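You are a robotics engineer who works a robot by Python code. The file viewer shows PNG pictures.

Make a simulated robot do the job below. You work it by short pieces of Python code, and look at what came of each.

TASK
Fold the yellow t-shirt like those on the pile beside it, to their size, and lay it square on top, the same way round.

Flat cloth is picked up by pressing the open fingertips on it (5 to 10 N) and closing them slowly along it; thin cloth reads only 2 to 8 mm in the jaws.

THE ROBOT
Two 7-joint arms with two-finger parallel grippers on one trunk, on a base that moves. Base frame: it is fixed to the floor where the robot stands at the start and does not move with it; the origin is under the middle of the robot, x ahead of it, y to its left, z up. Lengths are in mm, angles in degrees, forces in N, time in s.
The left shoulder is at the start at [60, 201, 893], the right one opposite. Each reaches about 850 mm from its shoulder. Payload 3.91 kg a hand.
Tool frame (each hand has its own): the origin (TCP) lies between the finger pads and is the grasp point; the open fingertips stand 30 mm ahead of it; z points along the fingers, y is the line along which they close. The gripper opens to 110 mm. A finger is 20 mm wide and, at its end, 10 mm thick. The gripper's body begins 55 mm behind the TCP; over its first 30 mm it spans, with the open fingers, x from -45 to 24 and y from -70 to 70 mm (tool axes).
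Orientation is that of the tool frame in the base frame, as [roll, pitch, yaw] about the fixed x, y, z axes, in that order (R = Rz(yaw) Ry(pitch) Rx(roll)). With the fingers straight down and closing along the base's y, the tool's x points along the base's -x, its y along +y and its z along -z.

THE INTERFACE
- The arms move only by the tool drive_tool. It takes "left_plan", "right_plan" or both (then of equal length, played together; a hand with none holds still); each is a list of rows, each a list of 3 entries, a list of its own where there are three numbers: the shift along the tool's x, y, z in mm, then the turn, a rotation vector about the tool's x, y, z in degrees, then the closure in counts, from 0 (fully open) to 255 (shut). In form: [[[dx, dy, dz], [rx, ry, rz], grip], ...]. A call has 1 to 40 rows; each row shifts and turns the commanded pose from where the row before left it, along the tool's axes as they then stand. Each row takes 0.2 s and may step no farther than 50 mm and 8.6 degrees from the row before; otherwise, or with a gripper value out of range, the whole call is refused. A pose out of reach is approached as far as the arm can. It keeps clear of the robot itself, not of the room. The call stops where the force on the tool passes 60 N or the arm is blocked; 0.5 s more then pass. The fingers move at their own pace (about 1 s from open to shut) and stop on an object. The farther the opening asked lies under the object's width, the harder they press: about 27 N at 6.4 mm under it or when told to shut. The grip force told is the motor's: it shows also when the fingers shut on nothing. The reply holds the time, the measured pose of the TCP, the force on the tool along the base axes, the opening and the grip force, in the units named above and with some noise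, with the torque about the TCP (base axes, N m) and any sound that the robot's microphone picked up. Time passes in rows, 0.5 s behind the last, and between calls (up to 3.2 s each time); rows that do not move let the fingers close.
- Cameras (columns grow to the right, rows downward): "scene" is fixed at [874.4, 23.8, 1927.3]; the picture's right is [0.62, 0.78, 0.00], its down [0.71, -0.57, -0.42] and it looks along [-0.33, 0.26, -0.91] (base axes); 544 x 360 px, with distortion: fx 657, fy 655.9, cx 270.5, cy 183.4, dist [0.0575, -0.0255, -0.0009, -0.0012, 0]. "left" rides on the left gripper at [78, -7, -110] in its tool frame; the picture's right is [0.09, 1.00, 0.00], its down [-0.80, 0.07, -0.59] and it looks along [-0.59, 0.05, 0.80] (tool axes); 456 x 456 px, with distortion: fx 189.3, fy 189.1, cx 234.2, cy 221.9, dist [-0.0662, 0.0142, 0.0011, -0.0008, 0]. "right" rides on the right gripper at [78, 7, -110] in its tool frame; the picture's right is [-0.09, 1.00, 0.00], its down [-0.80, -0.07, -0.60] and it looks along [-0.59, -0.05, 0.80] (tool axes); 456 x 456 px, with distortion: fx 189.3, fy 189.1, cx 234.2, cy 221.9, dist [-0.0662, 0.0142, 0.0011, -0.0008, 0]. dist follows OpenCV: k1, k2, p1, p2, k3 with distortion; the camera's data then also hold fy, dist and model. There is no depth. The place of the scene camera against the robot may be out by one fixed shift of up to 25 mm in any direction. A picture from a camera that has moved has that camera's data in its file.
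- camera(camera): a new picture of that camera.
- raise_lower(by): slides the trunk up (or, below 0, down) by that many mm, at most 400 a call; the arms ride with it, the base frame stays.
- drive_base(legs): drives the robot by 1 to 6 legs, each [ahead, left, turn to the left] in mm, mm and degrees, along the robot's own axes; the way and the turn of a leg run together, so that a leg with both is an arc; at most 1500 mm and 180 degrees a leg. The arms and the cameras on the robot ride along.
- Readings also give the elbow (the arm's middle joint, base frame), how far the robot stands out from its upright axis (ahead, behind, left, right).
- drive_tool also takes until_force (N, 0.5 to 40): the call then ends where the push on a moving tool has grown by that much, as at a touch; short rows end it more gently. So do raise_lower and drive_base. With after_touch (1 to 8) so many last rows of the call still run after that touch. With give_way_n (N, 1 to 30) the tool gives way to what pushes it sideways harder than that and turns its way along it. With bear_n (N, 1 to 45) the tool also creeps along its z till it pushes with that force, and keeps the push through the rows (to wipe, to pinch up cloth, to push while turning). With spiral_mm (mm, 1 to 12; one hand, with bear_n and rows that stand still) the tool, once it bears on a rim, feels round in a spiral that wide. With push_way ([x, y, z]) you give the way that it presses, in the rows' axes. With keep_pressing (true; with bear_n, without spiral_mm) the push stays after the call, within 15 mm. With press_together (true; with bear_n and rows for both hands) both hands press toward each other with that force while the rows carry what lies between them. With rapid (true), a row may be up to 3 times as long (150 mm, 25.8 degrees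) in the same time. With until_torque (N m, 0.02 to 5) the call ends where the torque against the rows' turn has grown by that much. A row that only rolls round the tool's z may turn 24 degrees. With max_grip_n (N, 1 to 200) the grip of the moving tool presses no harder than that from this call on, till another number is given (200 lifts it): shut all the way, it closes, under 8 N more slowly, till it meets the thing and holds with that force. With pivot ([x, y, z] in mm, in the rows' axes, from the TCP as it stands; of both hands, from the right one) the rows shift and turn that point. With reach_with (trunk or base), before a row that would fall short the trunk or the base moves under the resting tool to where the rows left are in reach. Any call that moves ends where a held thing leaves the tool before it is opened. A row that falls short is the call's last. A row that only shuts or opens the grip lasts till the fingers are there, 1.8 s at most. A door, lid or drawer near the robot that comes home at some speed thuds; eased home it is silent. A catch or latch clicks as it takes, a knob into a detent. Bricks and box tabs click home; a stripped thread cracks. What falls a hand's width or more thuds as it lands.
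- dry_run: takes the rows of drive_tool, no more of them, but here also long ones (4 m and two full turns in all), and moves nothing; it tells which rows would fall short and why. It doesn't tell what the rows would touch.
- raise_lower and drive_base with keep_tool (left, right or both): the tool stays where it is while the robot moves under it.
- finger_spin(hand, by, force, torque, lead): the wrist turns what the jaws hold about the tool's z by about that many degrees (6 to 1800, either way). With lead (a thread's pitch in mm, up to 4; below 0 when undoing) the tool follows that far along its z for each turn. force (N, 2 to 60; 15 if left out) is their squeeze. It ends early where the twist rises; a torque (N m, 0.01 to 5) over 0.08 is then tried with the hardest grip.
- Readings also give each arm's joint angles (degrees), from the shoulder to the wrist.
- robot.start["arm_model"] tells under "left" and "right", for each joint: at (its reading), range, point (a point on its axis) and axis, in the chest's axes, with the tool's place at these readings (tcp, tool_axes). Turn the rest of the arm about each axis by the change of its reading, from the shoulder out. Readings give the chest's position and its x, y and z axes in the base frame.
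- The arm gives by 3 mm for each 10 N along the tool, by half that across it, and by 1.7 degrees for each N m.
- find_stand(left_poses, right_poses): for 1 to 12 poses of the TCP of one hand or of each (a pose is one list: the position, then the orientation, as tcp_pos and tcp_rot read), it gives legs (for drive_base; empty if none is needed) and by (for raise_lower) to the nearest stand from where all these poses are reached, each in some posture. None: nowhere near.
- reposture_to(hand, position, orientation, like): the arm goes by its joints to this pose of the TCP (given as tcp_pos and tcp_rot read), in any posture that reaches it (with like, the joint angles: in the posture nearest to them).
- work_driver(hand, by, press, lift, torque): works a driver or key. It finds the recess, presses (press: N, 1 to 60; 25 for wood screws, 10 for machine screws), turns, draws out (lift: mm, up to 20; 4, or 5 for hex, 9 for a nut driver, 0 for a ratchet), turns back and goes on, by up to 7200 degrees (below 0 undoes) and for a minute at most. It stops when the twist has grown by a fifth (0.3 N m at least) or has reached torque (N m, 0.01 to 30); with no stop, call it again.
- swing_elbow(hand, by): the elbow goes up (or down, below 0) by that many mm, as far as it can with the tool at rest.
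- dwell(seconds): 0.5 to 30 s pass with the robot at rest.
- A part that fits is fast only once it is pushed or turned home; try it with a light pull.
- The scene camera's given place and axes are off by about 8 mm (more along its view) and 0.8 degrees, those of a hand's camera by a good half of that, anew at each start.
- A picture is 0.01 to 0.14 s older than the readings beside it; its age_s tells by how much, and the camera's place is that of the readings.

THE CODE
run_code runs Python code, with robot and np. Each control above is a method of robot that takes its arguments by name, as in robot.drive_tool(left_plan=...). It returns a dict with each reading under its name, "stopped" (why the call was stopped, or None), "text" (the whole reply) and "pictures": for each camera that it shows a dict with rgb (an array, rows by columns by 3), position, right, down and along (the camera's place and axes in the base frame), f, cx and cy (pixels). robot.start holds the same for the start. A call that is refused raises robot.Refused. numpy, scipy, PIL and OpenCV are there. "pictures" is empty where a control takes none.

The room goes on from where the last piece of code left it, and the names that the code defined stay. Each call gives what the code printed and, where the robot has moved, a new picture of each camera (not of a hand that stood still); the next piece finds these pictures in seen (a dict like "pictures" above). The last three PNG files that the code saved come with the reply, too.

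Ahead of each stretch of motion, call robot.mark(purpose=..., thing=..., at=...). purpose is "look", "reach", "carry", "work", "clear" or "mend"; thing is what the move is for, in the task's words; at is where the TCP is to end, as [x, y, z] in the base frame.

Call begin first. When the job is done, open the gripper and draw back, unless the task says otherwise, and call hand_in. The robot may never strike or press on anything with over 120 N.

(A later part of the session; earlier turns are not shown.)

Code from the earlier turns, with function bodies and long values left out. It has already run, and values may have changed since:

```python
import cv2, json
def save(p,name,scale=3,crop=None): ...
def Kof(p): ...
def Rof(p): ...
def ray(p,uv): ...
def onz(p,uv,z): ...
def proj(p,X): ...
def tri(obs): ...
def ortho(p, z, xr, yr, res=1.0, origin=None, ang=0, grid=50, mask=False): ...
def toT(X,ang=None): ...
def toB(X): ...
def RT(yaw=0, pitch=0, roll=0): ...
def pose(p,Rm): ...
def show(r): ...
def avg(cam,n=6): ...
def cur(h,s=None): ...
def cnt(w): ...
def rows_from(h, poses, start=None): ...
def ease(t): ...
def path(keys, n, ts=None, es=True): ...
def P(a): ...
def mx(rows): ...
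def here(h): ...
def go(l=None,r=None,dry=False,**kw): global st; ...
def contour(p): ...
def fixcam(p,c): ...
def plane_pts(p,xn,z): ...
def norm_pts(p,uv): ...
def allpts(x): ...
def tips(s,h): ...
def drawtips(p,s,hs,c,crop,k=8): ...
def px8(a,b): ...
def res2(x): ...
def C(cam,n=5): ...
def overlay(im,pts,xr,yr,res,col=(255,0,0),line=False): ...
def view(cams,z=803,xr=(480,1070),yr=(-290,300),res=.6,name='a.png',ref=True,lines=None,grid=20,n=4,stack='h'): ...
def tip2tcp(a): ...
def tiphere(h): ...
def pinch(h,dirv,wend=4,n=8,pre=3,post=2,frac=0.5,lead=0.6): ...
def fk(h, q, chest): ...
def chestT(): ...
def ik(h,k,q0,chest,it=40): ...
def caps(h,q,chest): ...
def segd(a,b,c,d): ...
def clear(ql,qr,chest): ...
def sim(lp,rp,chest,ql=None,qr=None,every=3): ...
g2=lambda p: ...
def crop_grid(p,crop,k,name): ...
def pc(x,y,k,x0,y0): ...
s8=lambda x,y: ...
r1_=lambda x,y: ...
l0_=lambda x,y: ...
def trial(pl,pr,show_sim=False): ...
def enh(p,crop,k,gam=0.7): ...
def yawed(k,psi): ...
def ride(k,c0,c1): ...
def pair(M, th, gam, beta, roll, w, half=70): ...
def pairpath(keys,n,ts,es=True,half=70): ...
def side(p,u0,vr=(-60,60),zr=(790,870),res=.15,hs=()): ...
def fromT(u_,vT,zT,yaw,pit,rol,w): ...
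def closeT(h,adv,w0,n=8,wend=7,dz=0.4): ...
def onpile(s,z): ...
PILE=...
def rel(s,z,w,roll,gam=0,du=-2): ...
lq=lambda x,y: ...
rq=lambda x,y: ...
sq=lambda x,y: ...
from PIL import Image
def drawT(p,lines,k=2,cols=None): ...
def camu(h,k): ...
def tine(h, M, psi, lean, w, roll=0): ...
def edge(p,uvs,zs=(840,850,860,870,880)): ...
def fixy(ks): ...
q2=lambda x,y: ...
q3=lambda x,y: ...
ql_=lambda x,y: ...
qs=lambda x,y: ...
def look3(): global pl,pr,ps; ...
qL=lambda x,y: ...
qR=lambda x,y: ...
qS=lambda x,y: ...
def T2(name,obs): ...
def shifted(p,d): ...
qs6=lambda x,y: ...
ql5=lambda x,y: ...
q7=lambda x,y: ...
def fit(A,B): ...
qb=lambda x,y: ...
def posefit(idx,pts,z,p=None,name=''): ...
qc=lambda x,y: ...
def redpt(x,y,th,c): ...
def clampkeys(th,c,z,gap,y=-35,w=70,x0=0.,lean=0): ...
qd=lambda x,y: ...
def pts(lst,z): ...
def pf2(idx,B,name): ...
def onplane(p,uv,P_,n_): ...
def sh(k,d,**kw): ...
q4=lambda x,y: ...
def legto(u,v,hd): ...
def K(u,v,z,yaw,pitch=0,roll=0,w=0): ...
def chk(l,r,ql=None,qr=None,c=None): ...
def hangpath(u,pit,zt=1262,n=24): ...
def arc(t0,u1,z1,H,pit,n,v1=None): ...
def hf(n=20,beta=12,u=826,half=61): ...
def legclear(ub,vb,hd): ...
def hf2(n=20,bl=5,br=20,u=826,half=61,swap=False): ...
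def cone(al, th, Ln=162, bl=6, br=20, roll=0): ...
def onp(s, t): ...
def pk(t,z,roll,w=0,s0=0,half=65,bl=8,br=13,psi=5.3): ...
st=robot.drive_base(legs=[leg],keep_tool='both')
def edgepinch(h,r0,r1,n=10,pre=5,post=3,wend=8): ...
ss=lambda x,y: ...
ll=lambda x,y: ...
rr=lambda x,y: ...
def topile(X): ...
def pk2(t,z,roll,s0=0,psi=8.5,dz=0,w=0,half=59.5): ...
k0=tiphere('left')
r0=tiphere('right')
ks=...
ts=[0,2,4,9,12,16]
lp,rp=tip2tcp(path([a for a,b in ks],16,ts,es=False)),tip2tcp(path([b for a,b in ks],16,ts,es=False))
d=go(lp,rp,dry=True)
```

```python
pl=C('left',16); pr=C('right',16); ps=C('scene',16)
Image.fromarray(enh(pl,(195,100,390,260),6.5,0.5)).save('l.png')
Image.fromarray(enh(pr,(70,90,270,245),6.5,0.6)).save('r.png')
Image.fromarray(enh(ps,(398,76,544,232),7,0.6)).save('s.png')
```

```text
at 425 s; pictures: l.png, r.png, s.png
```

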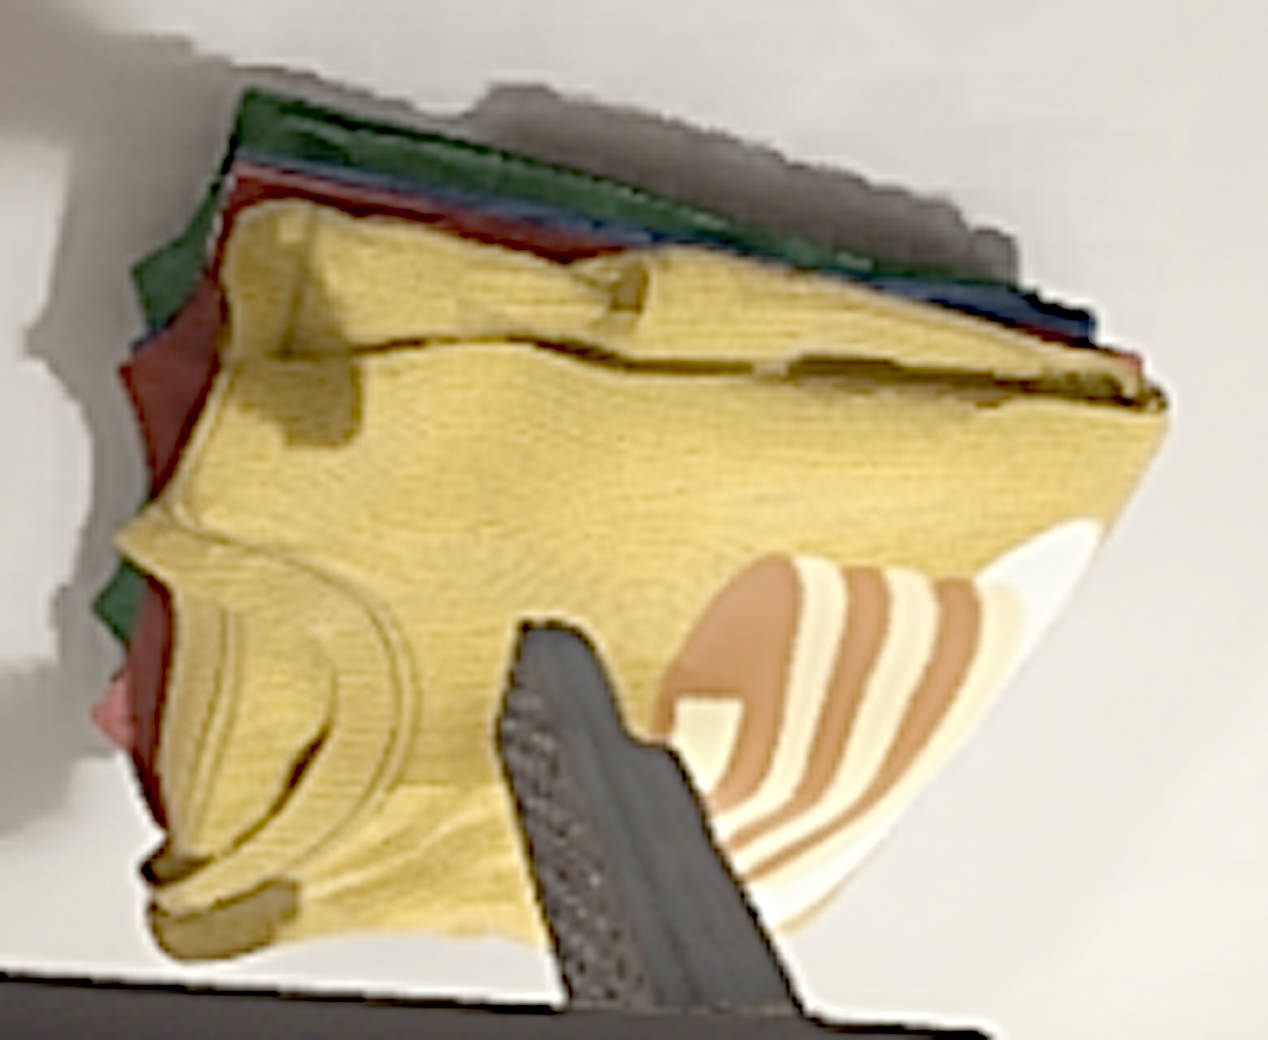

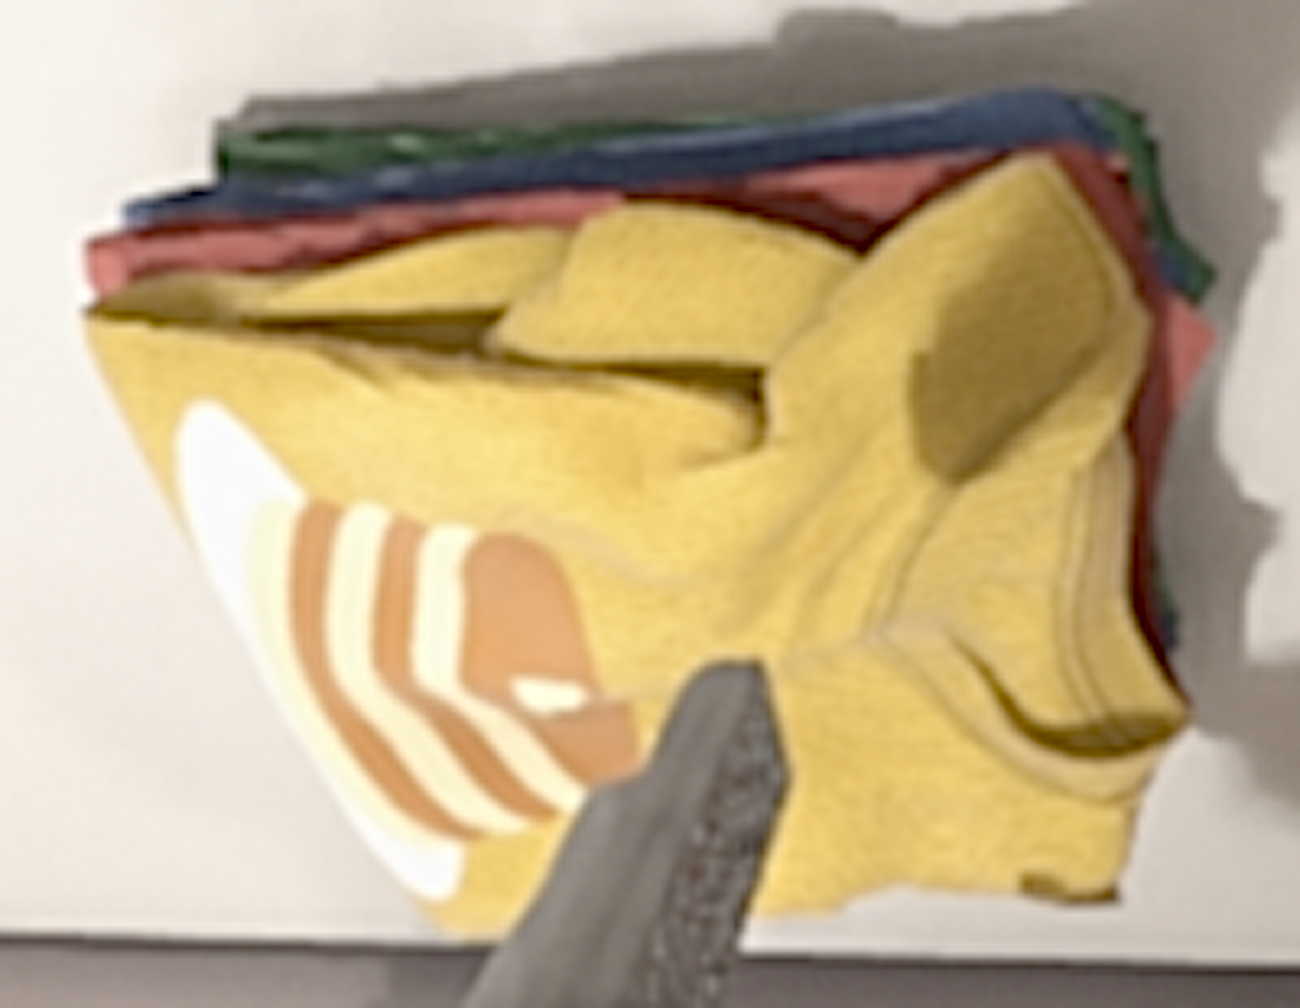

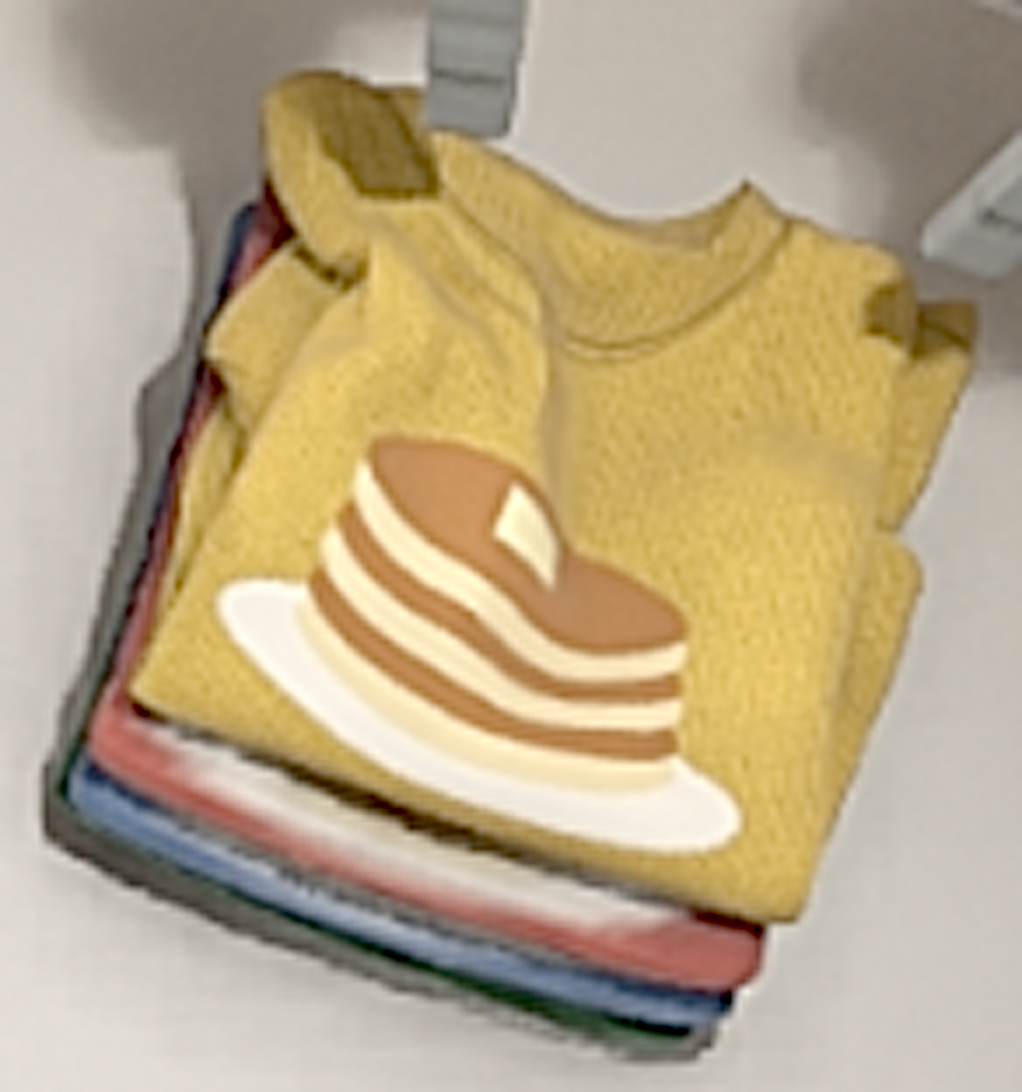

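```python
ll=lambda x,y:pc(x,y,6.5,195,100); rr=lambda x,y:pc(x,y,6.5,70,90); ss=lambda x,y:pc(x,y,7,398,76)
pts={'fold near':[(pr,rr(85,315)),(ps,ss(130,695))],
'fold far':[(pl,ll(1168,410)),(ps,ss(797,918)),(pr,rr(450,935))],
'far hem corner':[(pl,ll(250,212)),(ps,ss(975,303)),(pr,rr(1118,900))],
'far bulge':[(pl,ll(650,250)),(ps,ss(918,560))],
'far shoulder':[(pl,ll(235,355)),(ps,ss(905,268))],
'far collar tip':[(pl,ll(118,543)),(ps,ss(748,180)),(pr,rr(1192,712))],
'near shoulder':[(pr,rr(1045,155)),(ps,ss(275,85))],
'near collar tip':[(pr,rr(1150,322)),(pl,ll(142,872))],
'shadow corner on shoulder':[(pr,rr(955,482)),(ps,ss(438,195)),(pl,ll(292,882))],
'sleeve corner':[(pr,rr(610,203)),(ps,ss(207,352))],
'butter':[(pr,rr(550,694)),(ps,ss(527,535)),(pl,ll(708,735))],
'cake near':[(pr,rr(505,533)),(ps,ss(372,440))],
'cake far':[(pl,ll(780,555)),(ps,ss(686,635))],
'plate near':[(pr,rr(203,402)),(ps,ss(218,598))],
'plate far':[(pl,ll(1095,520)),(ps,ss(740,825)),(pr,rr(440,897))],
'red far tip':[(pl,ll(120,375))],
'red near tip':[(pl,ll(92,718)),(pr,rr(1215,338))],
'red near fold':[(pr,rr(88,255)),(ps,ss(88,745))],
'red far fold':[(pl,ll(1142,360)),(ps,ss(762,975))]}
for nm,obs in pts.items():
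    if len(obs)>1:
        X,e=tri(obs);X=toT(X)
    else: X,e=toT(onz(obs[0][0],obs[0][1],853)),[]
    print('%-26s'%nm,X.round(),topile(X),e)
print('PILE',[topile(np.r_[p[:2],0])[:2].round().tolist() for p in np.array(PILE)])
```

```text
fold near                  [795. 249. 872.] [-81.5   8.  871.5] [1.4, 1.4]
fold far                   [961. 267. 880.] [ 85.2   9.9 879.9] [0.6, 3.3, 3.5]
far hem corner             [946. 450. 878.] [ 87.1 193.3 877.9] [4.6, 4.7, 0.3]
far bulge                  [957. 376. 872.] [ 91.3 119.5 871.7] [2.8, 2.8]
far shoulder               [924. 447. 885.] [ 65.5 192.3 885.2] [3.2, 3.2]
far collar tip             [878. 460. 878.] [ 20.6 209.7 878.4] [1.0, 1.1, 0.6]
near shoulder              [758. 420. 892.] [-102.9  181.4  892.4] [1.0, 1.0]
near collar tip            [785. 438. 884.] [-73.7 196.8 883.5] [0.9, 0.9]
shadow corner on shoulder  [808. 405. 899.] [-53.9 161.4 899. ] [2.0, 0.7, 1.5]
sleeve corner              [773. 349. 874.] [-94.  109.1 874.4] [0.2, 0.2]
butter                     [866. 323. 892.] [ -3.8  74.7 891.5] [1.0, 3.2, 3.1]
cake near                  [820. 327. 901.] [-49.3  83.1 900.9] [0.5, 0.5]
cake far                   [910. 324. 880.] [ 39.8  72.1 879.6] [0.7, 0.7]
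plate near                 [803. 275. 888.] [-70.9  32.9 888. ] [0.6, 0.6]
plate far                  [938. 275. 889.] [ 63.5  20.2 889.3] [1.9, 1.1, 1.3]
red far tip                [903. 465. 853.] [ 46.1 212.4 853. ] []
red near tip               [804. 457. 848.] [-53.8 213.5 848.3] [0.1, 0.1]
red near fold              [792. 242. 853.] [-85.7   0.7 853.2] [2.0, 2.0]
red far fold               [961. 259. 855.] [ 84.4   2.1 855.3] [0.7, 0.7]
PILE [[-83.0, 5.0], [-87.0, 194.0], [-51.0, 214.0], [-6.0, 199.0], [48.0, 213.0], [87.0, 188.0], [88.0, 3.0], [-1.0, -6.0]]
at 425 s; pictures: none, as the robot has not moved
```

```python
def pk3(sf,sn,t,zf,zn,w,psi=6):
    return yawed(np.r_[onp(sf,t+4),zf,-180,-8,0,w],psi),yawed(np.r_[onp(sn,t-2),zn,0,13,0,w],psi)
k0=tiphere('left');r0=tiphere('right')
ks=[(k0,r0),pk3(45,-66,160,900,912,26),pk3(43,-66,158,874,886,24)]
ts=[0,2,3]
lp,rp=tip2tcp(path([a for a,b in ks],9,ts)),tip2tcp(path([b for a,b in ks],9,ts))
lp=np.vstack([lp,lp[-1:],lp[-1:]]);rp=np.vstack([rp,rp[-1:],rp[-1:]])
sim(lp,rp,chestT(),every=4)
f0=[np.array(st[h+'_contact_force']) for h in ('left','right')]
robot.mark(purpose='work',thing='yellow t-shirt, square its top layer on the pile',at=list(toB(lp[-1,:3])))
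go(lp,rp)
print([np.array(st[h+'_contact_force'])-f for h,f in zip(('left','right'),f0)])
pl=C('left',10); pr=C('right',10); ps=C('scene',10)
Image.fromarray(np.hstack([enh(pl,(150,100,400,270),3.6,0.5),enh(pr,(70,100,320,270),3.6,0.5)])).save('l.png')
Image.fromarray(enh(ps,(398,76,544,232),7,0.6)).save('s.png')
```

```text
0 err 0 0 (45, 'fore', 'wrist') [  34   48   44   85  -51   75 -137] [-58  65  -5  77 -19  47  50]
4 err 0 0 (50, 'fore', 'wrist') [  33   53   41   88  -55   69 -134] [-59  66  -7  82 -20  40  53]
8 err 0 0 (51, 'fore', 'wrist') [  33   57   39   88  -57   66 -133] [-58  70  -8  83 -21  35  54]
10 err 0 0 (51, 'fore', 'wrist') [  33   57   39   88  -57   66 -133] [-58  70  -8  83 -21  35  54]
max step {'left_plan': (np.float64(14.5), np.float64(0.6)), 'right_plan': (np.float64(11.9), np.float64(0.7))}
left T [908.4 415.1 904.3] rot [-179.8, 8.3, 29.5] F [-0.2, 1.3, 2.7] w 24.1 g 0.0 q [33.4, 56.2, 39.5, 88.4, -57.5, 66.1, -132.3]
right T [790.7 397.4 915.6] rot [179.7, 12.7, -150.5] F [0.0, 0.2, 0.9] w 24.9 g 0.2 q [-58.0, 69.7, -7.6, 82.8, -20.7, 35.3, 53.3]
stopped None t 427.9 base [236.6, 390.0, 12.4] chest [241.8, 389.1, 1138.0] trunk [-582.0, 8.0]
["left joints allow a turn about the tool's z of: [40.0, -360.0]", "right joints allow a turn about the tool's z of: [170.0, -250.0]"]
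[array([0.4, 0. , 2.4]), array([0.2, 0.4, 0.8])]
at 428 s; pictures: scene, right, left, l.png, s.png
```

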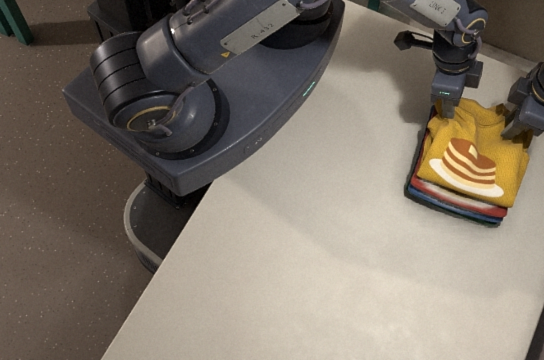

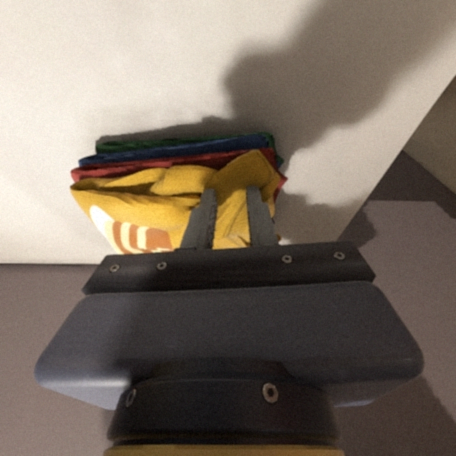

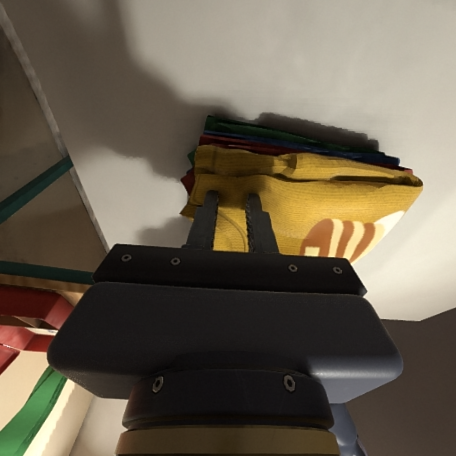

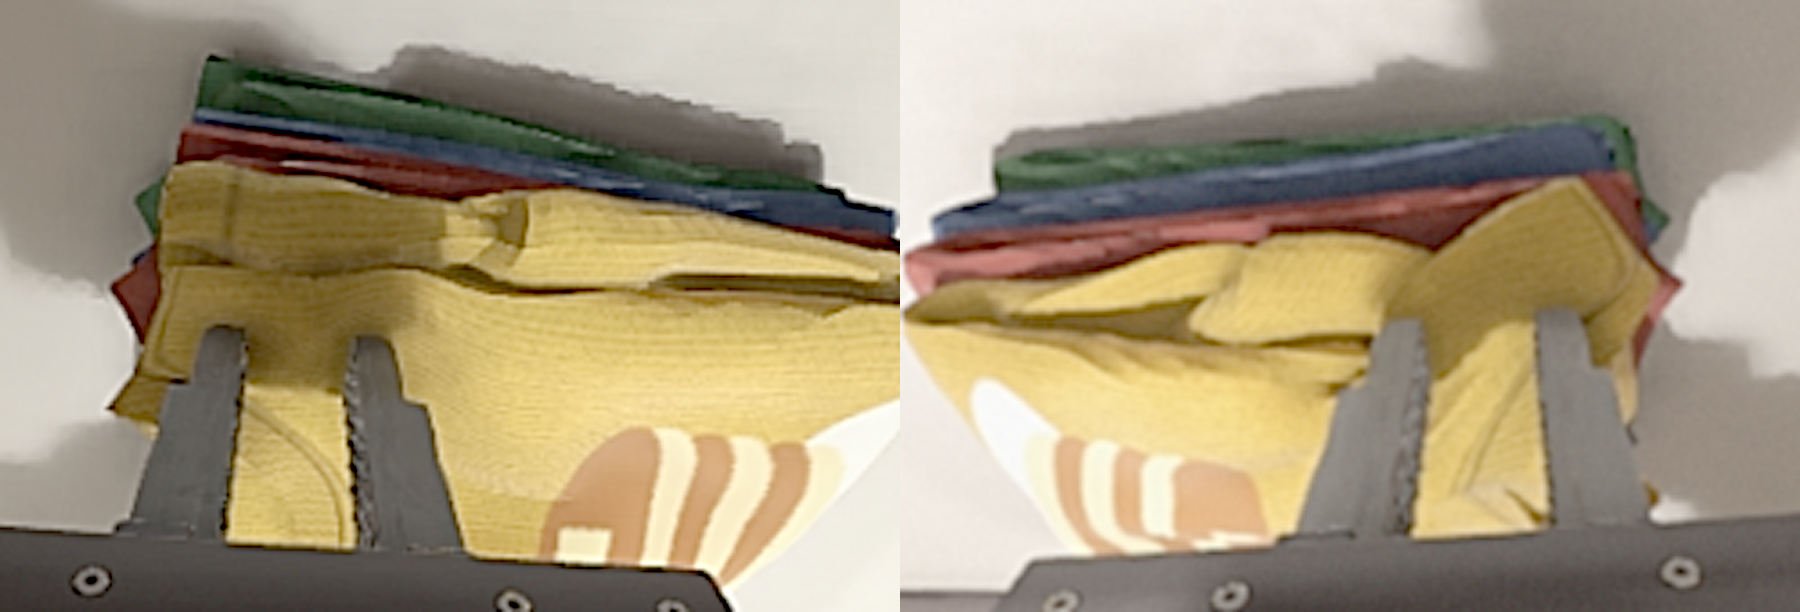

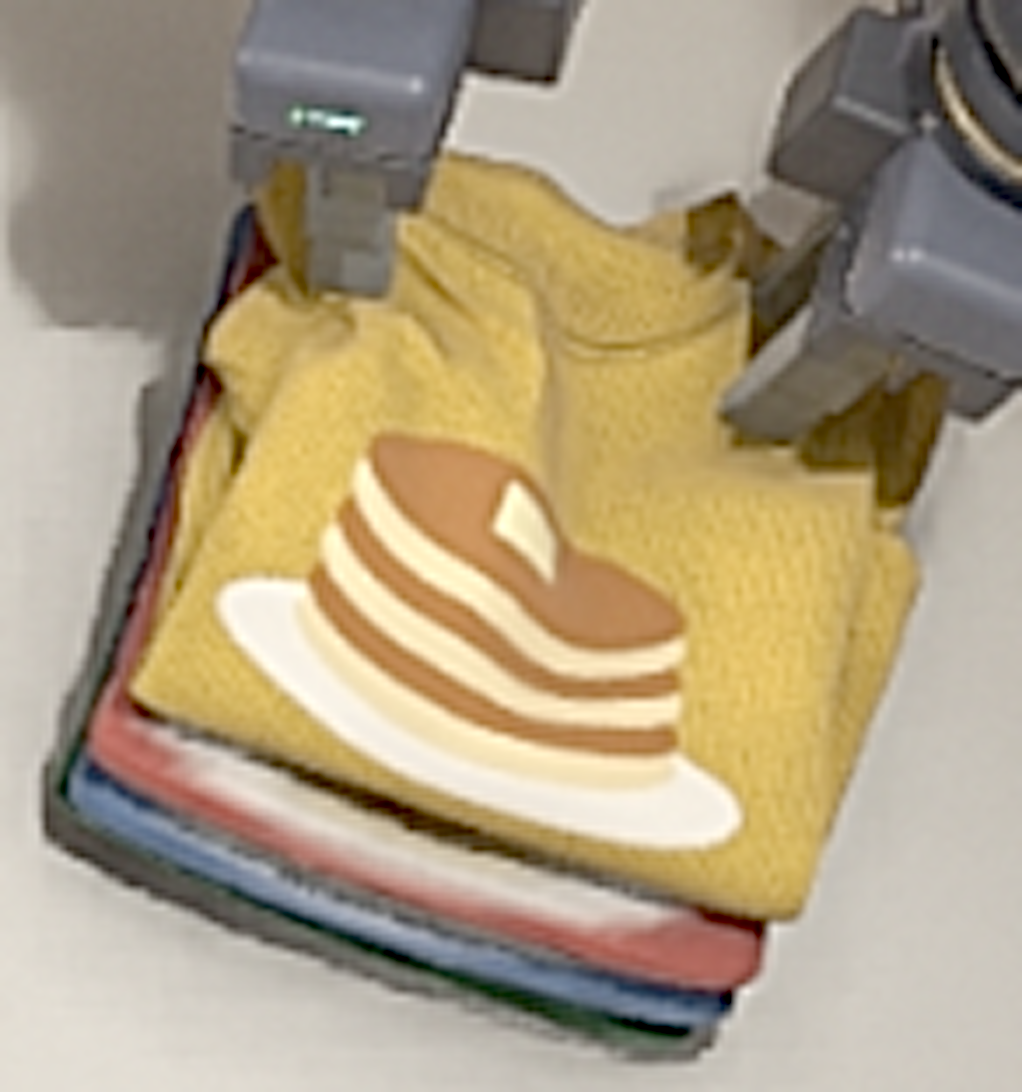

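```python
plA,prA,psA=pl,pr,ps
k0=tiphere('left');r0=tiphere('right')
ks=[(k0,r0),pk3(43,-66,158,878.5,887,24),pk3(54,-55,158,879,887,24)]
lp,rp=tip2tcp(path([a for a,b in ks],5,[0,2,5],es=False)),tip2tcp(path([b for a,b in ks],5,[0,2,5],es=False))
go(lp,rp)
print([np.array(st[h+'_contact_force'])-f for h,f in zip(('left','right'),f0)])
pl=C('left',10); pr=C('right',10); ps=C('scene',10)
view([plA,pl,prA,pr],z=868,xr=(740,1000),yr=(230,480),res=.55,name='a.png',ref=False,lines=[PILE])
Image.fromarray(np.hstack([enh(psA,(398,76,544,232),6,0.6),enh(ps,(398,76,544,232),6,0.6)])).save('s.png')
```

```text
max step {'left_plan': (np.float64(5.3), np.float64(0.4)), 'right_plan': (np.float64(5.5), np.float64(0.5))}
left T [920.  415.1 907.9] rot [-179.7, 8.0, 29.5] F [-0.9, 0.6, 0.8] w 24.4 g 0.0 q [32.5, 56.8, 39.5, 85.8, -57.2, 67.4, -133.5]
right T [800.5 398.5 916.1] rot [180.0, 13.2, -150.9] F [-0.2, 0.1, 0.5] w 24.9 g 0.1 q [-57.8, 70.5, -8.0, 80.9, -20.8, 36.2, 53.2]
stopped None t 429.3 base [236.5, 390.0, 12.4] chest [241.9, 389.1, 1138.0] trunk [-582.0, 8.0]
["left joints allow a turn about the tool's z of: [40.0, -360.0]", "right joints allow a turn about the tool's z of: [170.0, -250.0]"]
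[array([-0.3, -0.7,  0.5]), array([0. , 0.3, 0.4])]
at 429 s; pictures: scene, right, left, a.png, s.png
```

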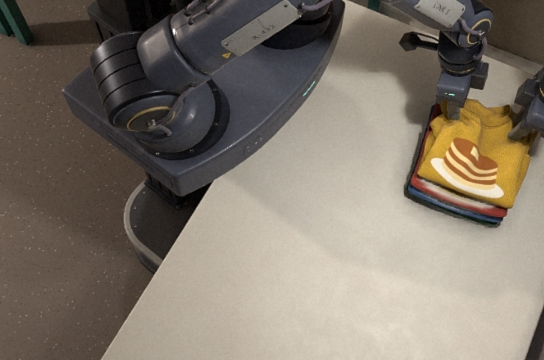

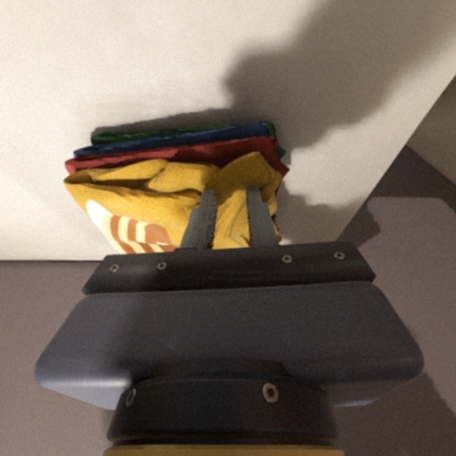

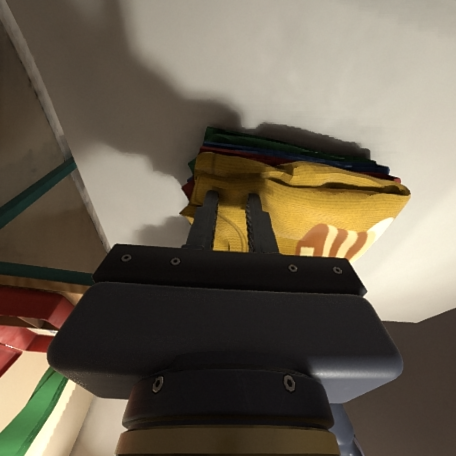

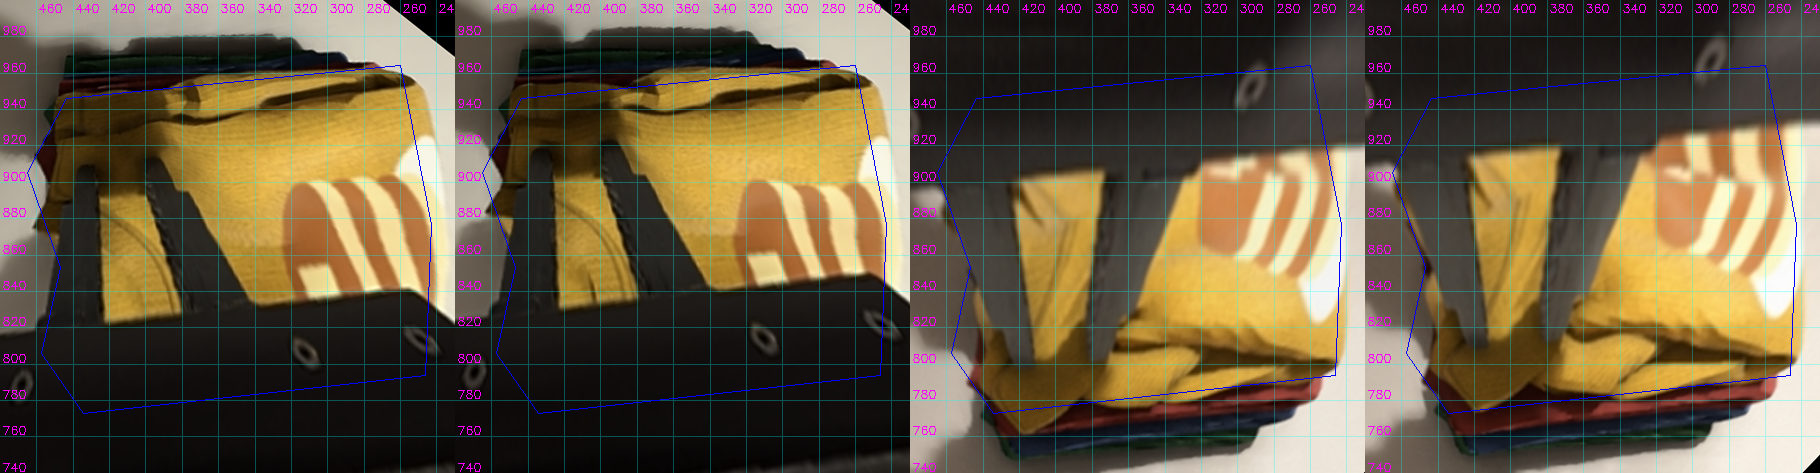

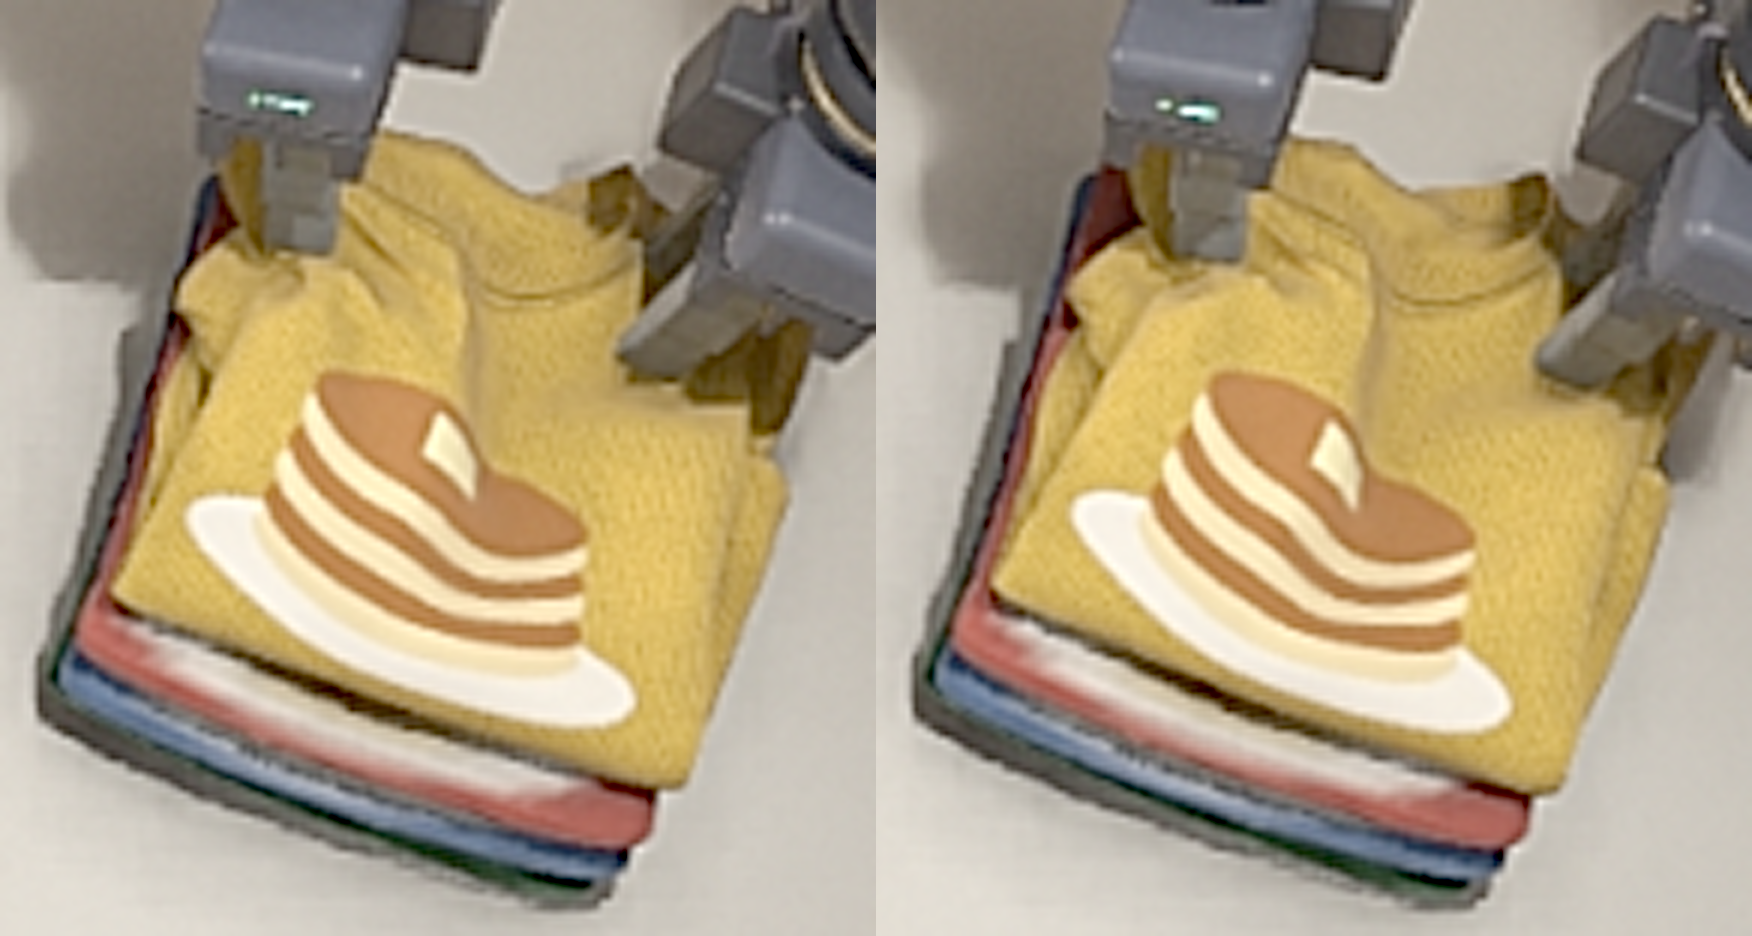

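```python
k0=tiphere('left');r0=tiphere('right')
ks=[(k0,r0),pk3(67,-45,160,879,886,24),pk3(67,-45,160,895,903,24),pk3(64,-54,172,968,968,50)]
ts=[0,3,5.5,11]
lp,rp=tip2tcp(path([a for a,b in ks],11,ts,es=False)),tip2tcp(path([b for a,b in ks],11,ts,es=False))
go(lp,rp)
pl=C('left',14); pr=C('right',14); ps=C('scene',14)
view([pl,pr,ps],z=876,xr=(740,1000),yr=(210,490),res=.46,name='a.png',ref=False,lines=[PILE])
Image.fromarray(np.hstack([enh(pl,(195,100,390,260),4.6,0.5),enh(pr,(75,90,270,250),4.6,0.6)])).save('l.png')
Image.fromarray(enh(ps,(398,76,544,232),7,0.6)).save('s.png')
```

```text
max step {'left_plan': (np.float64(17.6), np.float64(0.3)), 'right_plan': (np.float64(15.3), np.float64(0.3))}
left T [928.2 430.6 998.2] rot [179.7, 7.9, 28.9] F [-1.0, 0.8, 0.8] w 50.4 g 0.1 q [33.0, 47.6, 44.1, 83.0, -49.7, 76.7, -139.5]
right T [800.7 413.2 997.3] rot [-179.9, 13.1, -150.9] F [0.2, 0.1, 0.0] w 49.8 g 0.1 q [-58.5, 63.1, -4.8, 77.0, -20.7, 48.1, 52.0]
stopped None t 432.7 base [236.6, 390.0, 12.4] chest [241.9, 389.1, 1136.7] trunk [-582.0, 8.0]
["left joints allow a turn about the tool's z of: [40.0, -360.0]", "right joints allow a turn about the tool's z of: [170.0, -250.0]"]
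at 433 s; pictures: scene, right, left, a.png, l.png, s.png
```

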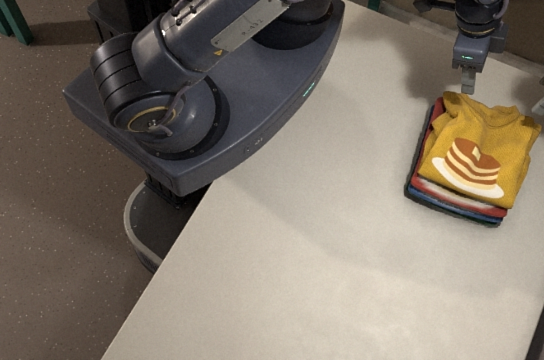

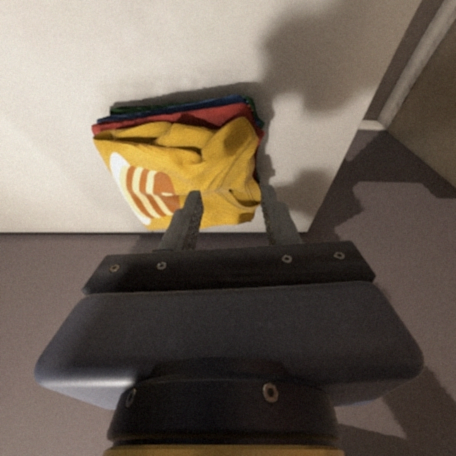

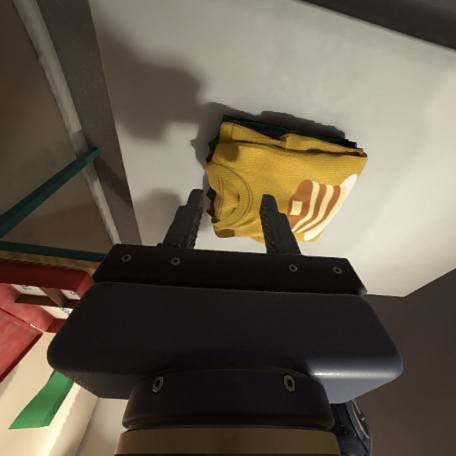

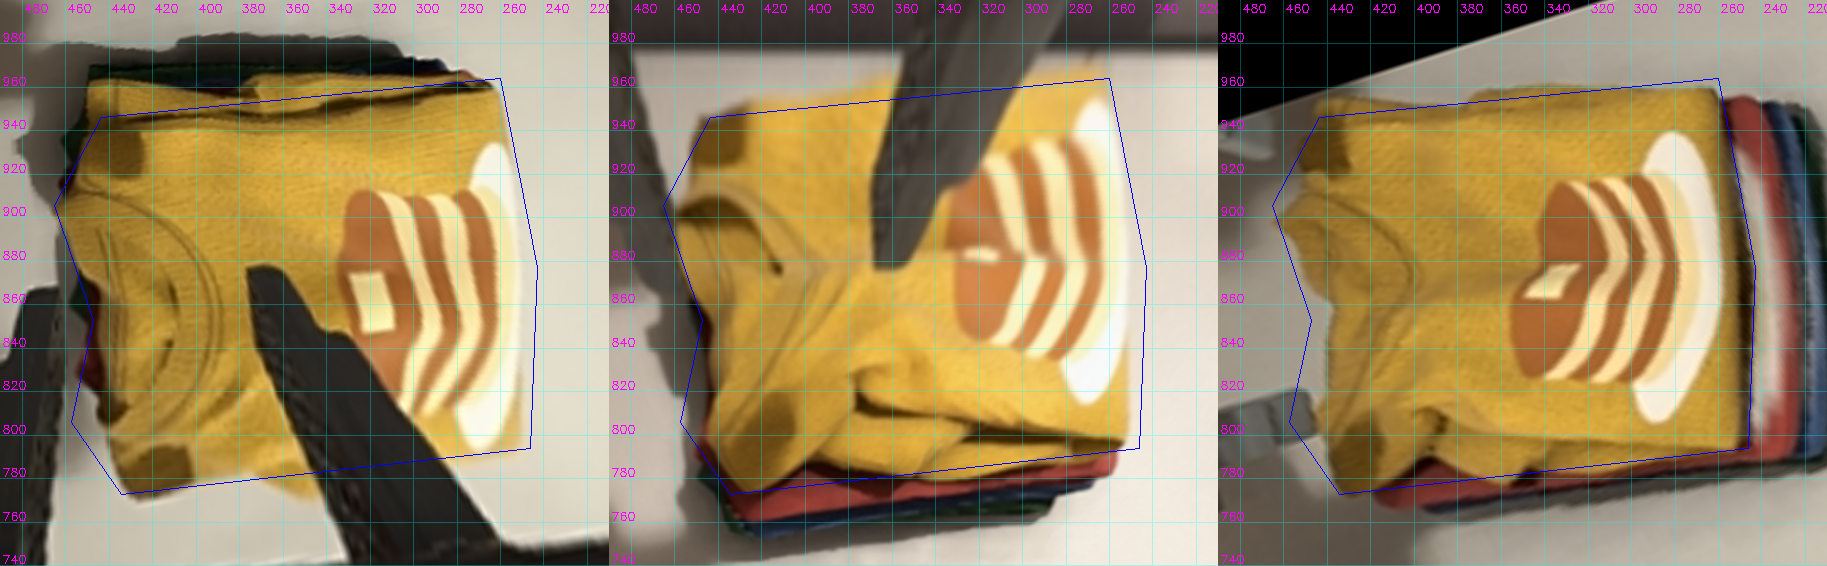

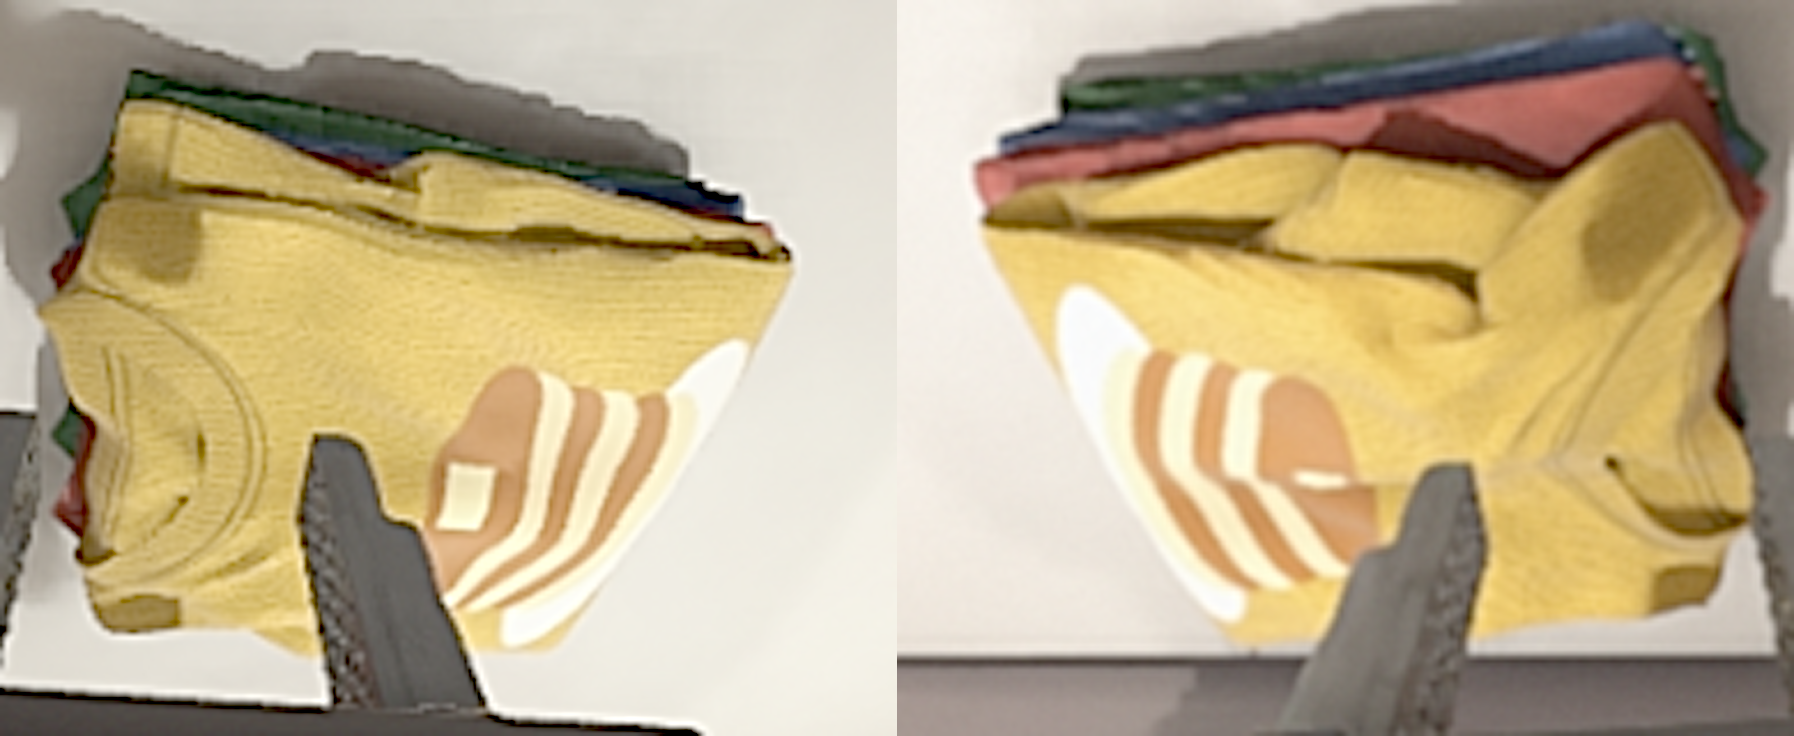

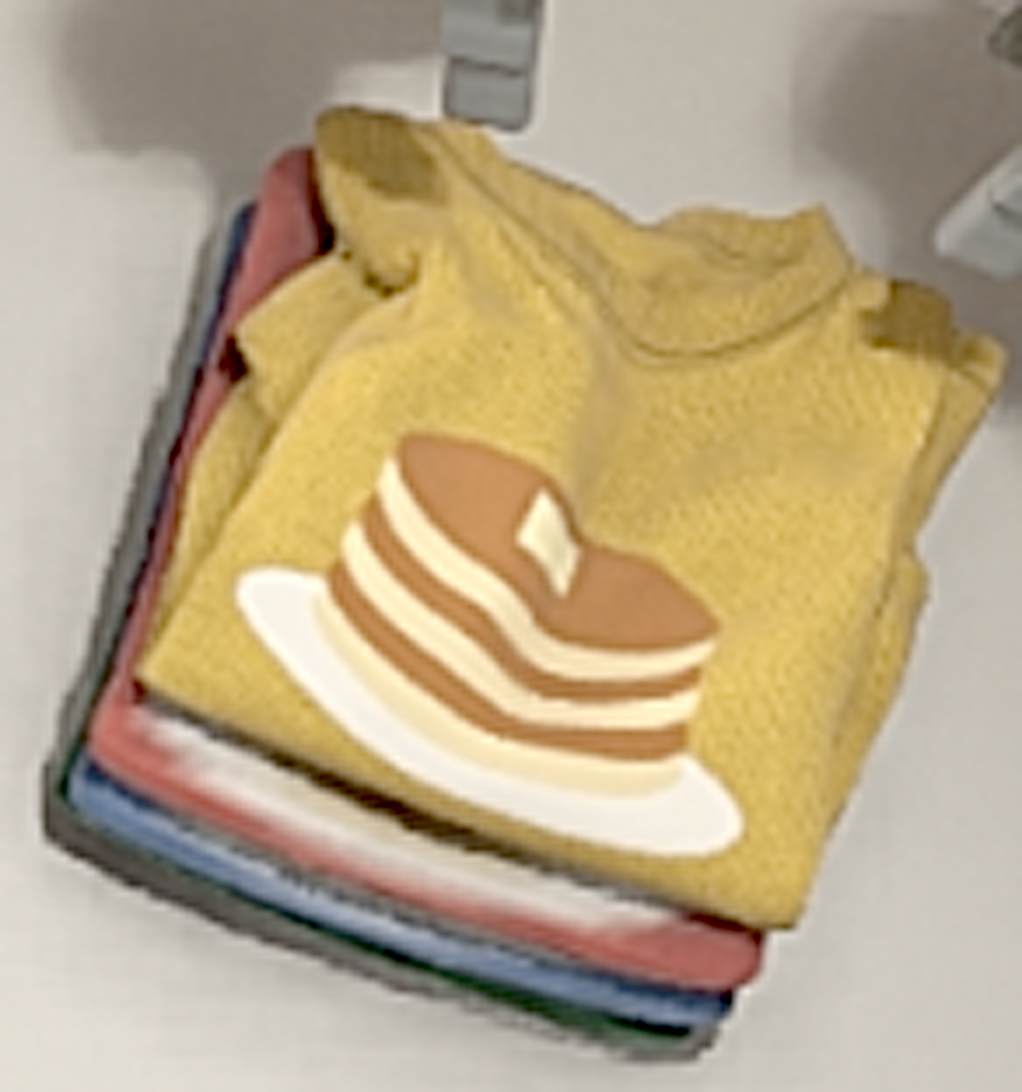

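```python
ll=lambda x,y:pc(x,y,4.6,195,100); rr=lambda x,y:pc(x-897,y,4.6,75,90); ss=lambda x,y:pc(x,y,7,398,76)
pts={'fold near':[(pr,rr(982,220)),(ps,ss(136,675))],
'fold far':[(pl,ll(792,262)),(ps,ss(795,924)),(pr,rr(1240,640))],
'far hem corner':[(pl,ll(125,104)),(ps,ss(1002,345))],
'far bulge':[(pl,ll(425,153)),(ps,ss(927,572))],
'far shoulder':[(pl,ll(112,205)),(ps,ss(945,295))],
'far collar tip':[(pl,ll(38,315)),(ps,ss(818,206))],
'near shoulder':[(pr,rr(1672,118)),(ps,ss(322,113))],
'near collar tip':[(pr,rr(1741,225)),(pl,ll(80,558))],
'sleeve corner':[(pr,rr(1350,152)),(ps,ss(236,337))],
'near lower edge':[(pr,rr(1300,144)),(ps,ss(205,425))],
'butter':[(pr,rr(1322,481)),(ps,ss(550,540)),(pl,ll(467,497))],
'cake near':[(pr,rr(1292,377)),(ps,ss(402,436))],
'red near fold':[(pr,rr(976,168)),(ps,ss(88,745))]}
Y=[]
for nm,obs in pts.items():
    X,e=tri(obs);X=toT(X);print('%-18s'%nm,X.round(),topile(X),e)
    if not nm.startswith('red'):Y.append(topile(X)[:2])
print(cv2.minAreaRect(np.array(Y,np.float32)))
print(cv2.minAreaRect(np.array([topile(np.r_[p[:2],0])[:2] for p in np.array(PILE)],np.float32)))
```

```text
fold near          [794. 253. 875.] [-81.8  11.8 875.4] [1.6, 1.6]
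fold far           [961. 266. 878.] [ 85.    8.8 878.1] [1.0, 2.7, 3.2]
far hem corner     [956. 451. 866.] [ 97.7 193.6 866. ] [3.1, 3.1]
far bulge          [961. 374. 872.] [ 94.8 116.4 871.8] [3.6, 3.6]
far shoulder       [936. 450. 878.] [ 77.2 194.6 878.1] [1.9, 1.9]
far collar tip     [898. 466. 871.] [ 41.1 214.5 871.5] [1.0, 1.0]
near shoulder      [772. 426. 881.] [-88.5 186.3 880.9] [0.8, 0.8]
near collar tip    [801. 445. 869.] [-57.2 201.8 869.4] [1.5, 1.5]
sleeve corner      [778. 352. 881.] [-88.7 111.7 881.4] [0.2, 0.2]
near lower edge    [782. 335. 865.] [-86.8  94.5 864.9] [1.2, 1.2]
butter             [871. 326. 891.] [  0.9  77.6 890.5] [0.7, 1.6, 1.5]
cake near          [826. 331. 902.] [-43.1  86.4 901.6] [0.1, 0.1]
red near fold      [791. 242. 852.] [-86.2   1.  852.2] [1.4, 1.4]
((3.2110824584960938, 112.72623443603516), (204.87728881835938, 186.0386199951172), 88.96961212158203)
((0.38184356689453125, 104.13575744628906), (173.77731323242188, 220.2639617919922), 0.18622568249702454)
at 433 s; pictures: none, as the robot has not moved
```

```python
kl=here('left');kr=here('right')
lp=path([kl,K(860,470,1050,-165,-2,0,70),K(740,500,1075,-145,0,0,90)],11);rp=path([kr,K(745,350,1035,3,10,0,70),K(680,235,1060,0,5,0,90)],11)
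sim(lp,rp,chestT(),every=2)
d=go(lp,rp,dry=True)
if 'every row' in d['text']:
    robot.mark(purpose='clear',thing='pile of t-shirts',at=list(toB(lp[-1,:3])))
    go(lp,rp)
    ps2=C('scene',14)
    Image.fromarray(np.hstack([enh(ps,(398,76,544,232),6,0.6),enh(ps2,(398,76,544,232),6,0.6)])).save('s.png')
```

```text
0 err 0 0 (49, 'fore', 'wrist') [  34   46   44   85  -50   76 -138] [-58  62  -5  79 -20  48  52]
2 err 0 0 (65, 'wrist', 'wrist') [  38   38   46   93  -48   73 -135] [-59  56  -5  86 -20  48  53]
4 err 0 0 (68, 'body', 'body') [  44   29   48  102  -44   69 -132] [-59  48  -5  95 -19  48  54]
6 err 0 0 (78, 'body', 'body') [  51   18   51  111  -38   64 -129] [-58  40  -5 104 -19  48  53]
8 err 0 0 (103, 'body', 'body') [  58    7   52  118  -30   59 -130] [-56  33  -6 111 -18  48  52]
10 err 0 0 (123, 'body', 'body') [  62   -1   51  123  -23   56 -132] [-54  29  -6 115 -18  48  50]
max step {'left_plan': (np.float64(25.0), np.float64(3.8)), 'right_plan': (np.float64(26.2), np.float64(1.2))}
every row is in reach
max step {'left_plan': (np.float64(25.0), np.float64(3.8)), 'right_plan': (np.float64(26.2), np.float64(1.2))}
left T [ 739.4  498.9 1075. ] rot [179.9, -0.1, 58.5] F [-0.5, 0.6, 0.3] w 90.2 g 0.1 q [61.1, -1.9, 49.7, 123.8, -22.4, 55.2, -132.6]
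right T [ 680.6  234.3 1060.1] rot [-179.9, 4.9, -156.4] F [0.1, 0.2, 0.0] w 90.7 g 0.1 q [-54.0, 29.4, -6.3, 115.3, -18.0, 48.1, 49.4]
stopped None t 435.4 base [236.6, 390.0, 12.4] chest [240.9, 388.0, 1137.0] trunk [-582.0, 8.0]
["left joints allow a turn about the tool's z of: [40.0, -360.0]", "right joints allow a turn about the tool's z of: [160.0, -260.0]"]
at 435 s; pictures: scene, right, left, s.png
```

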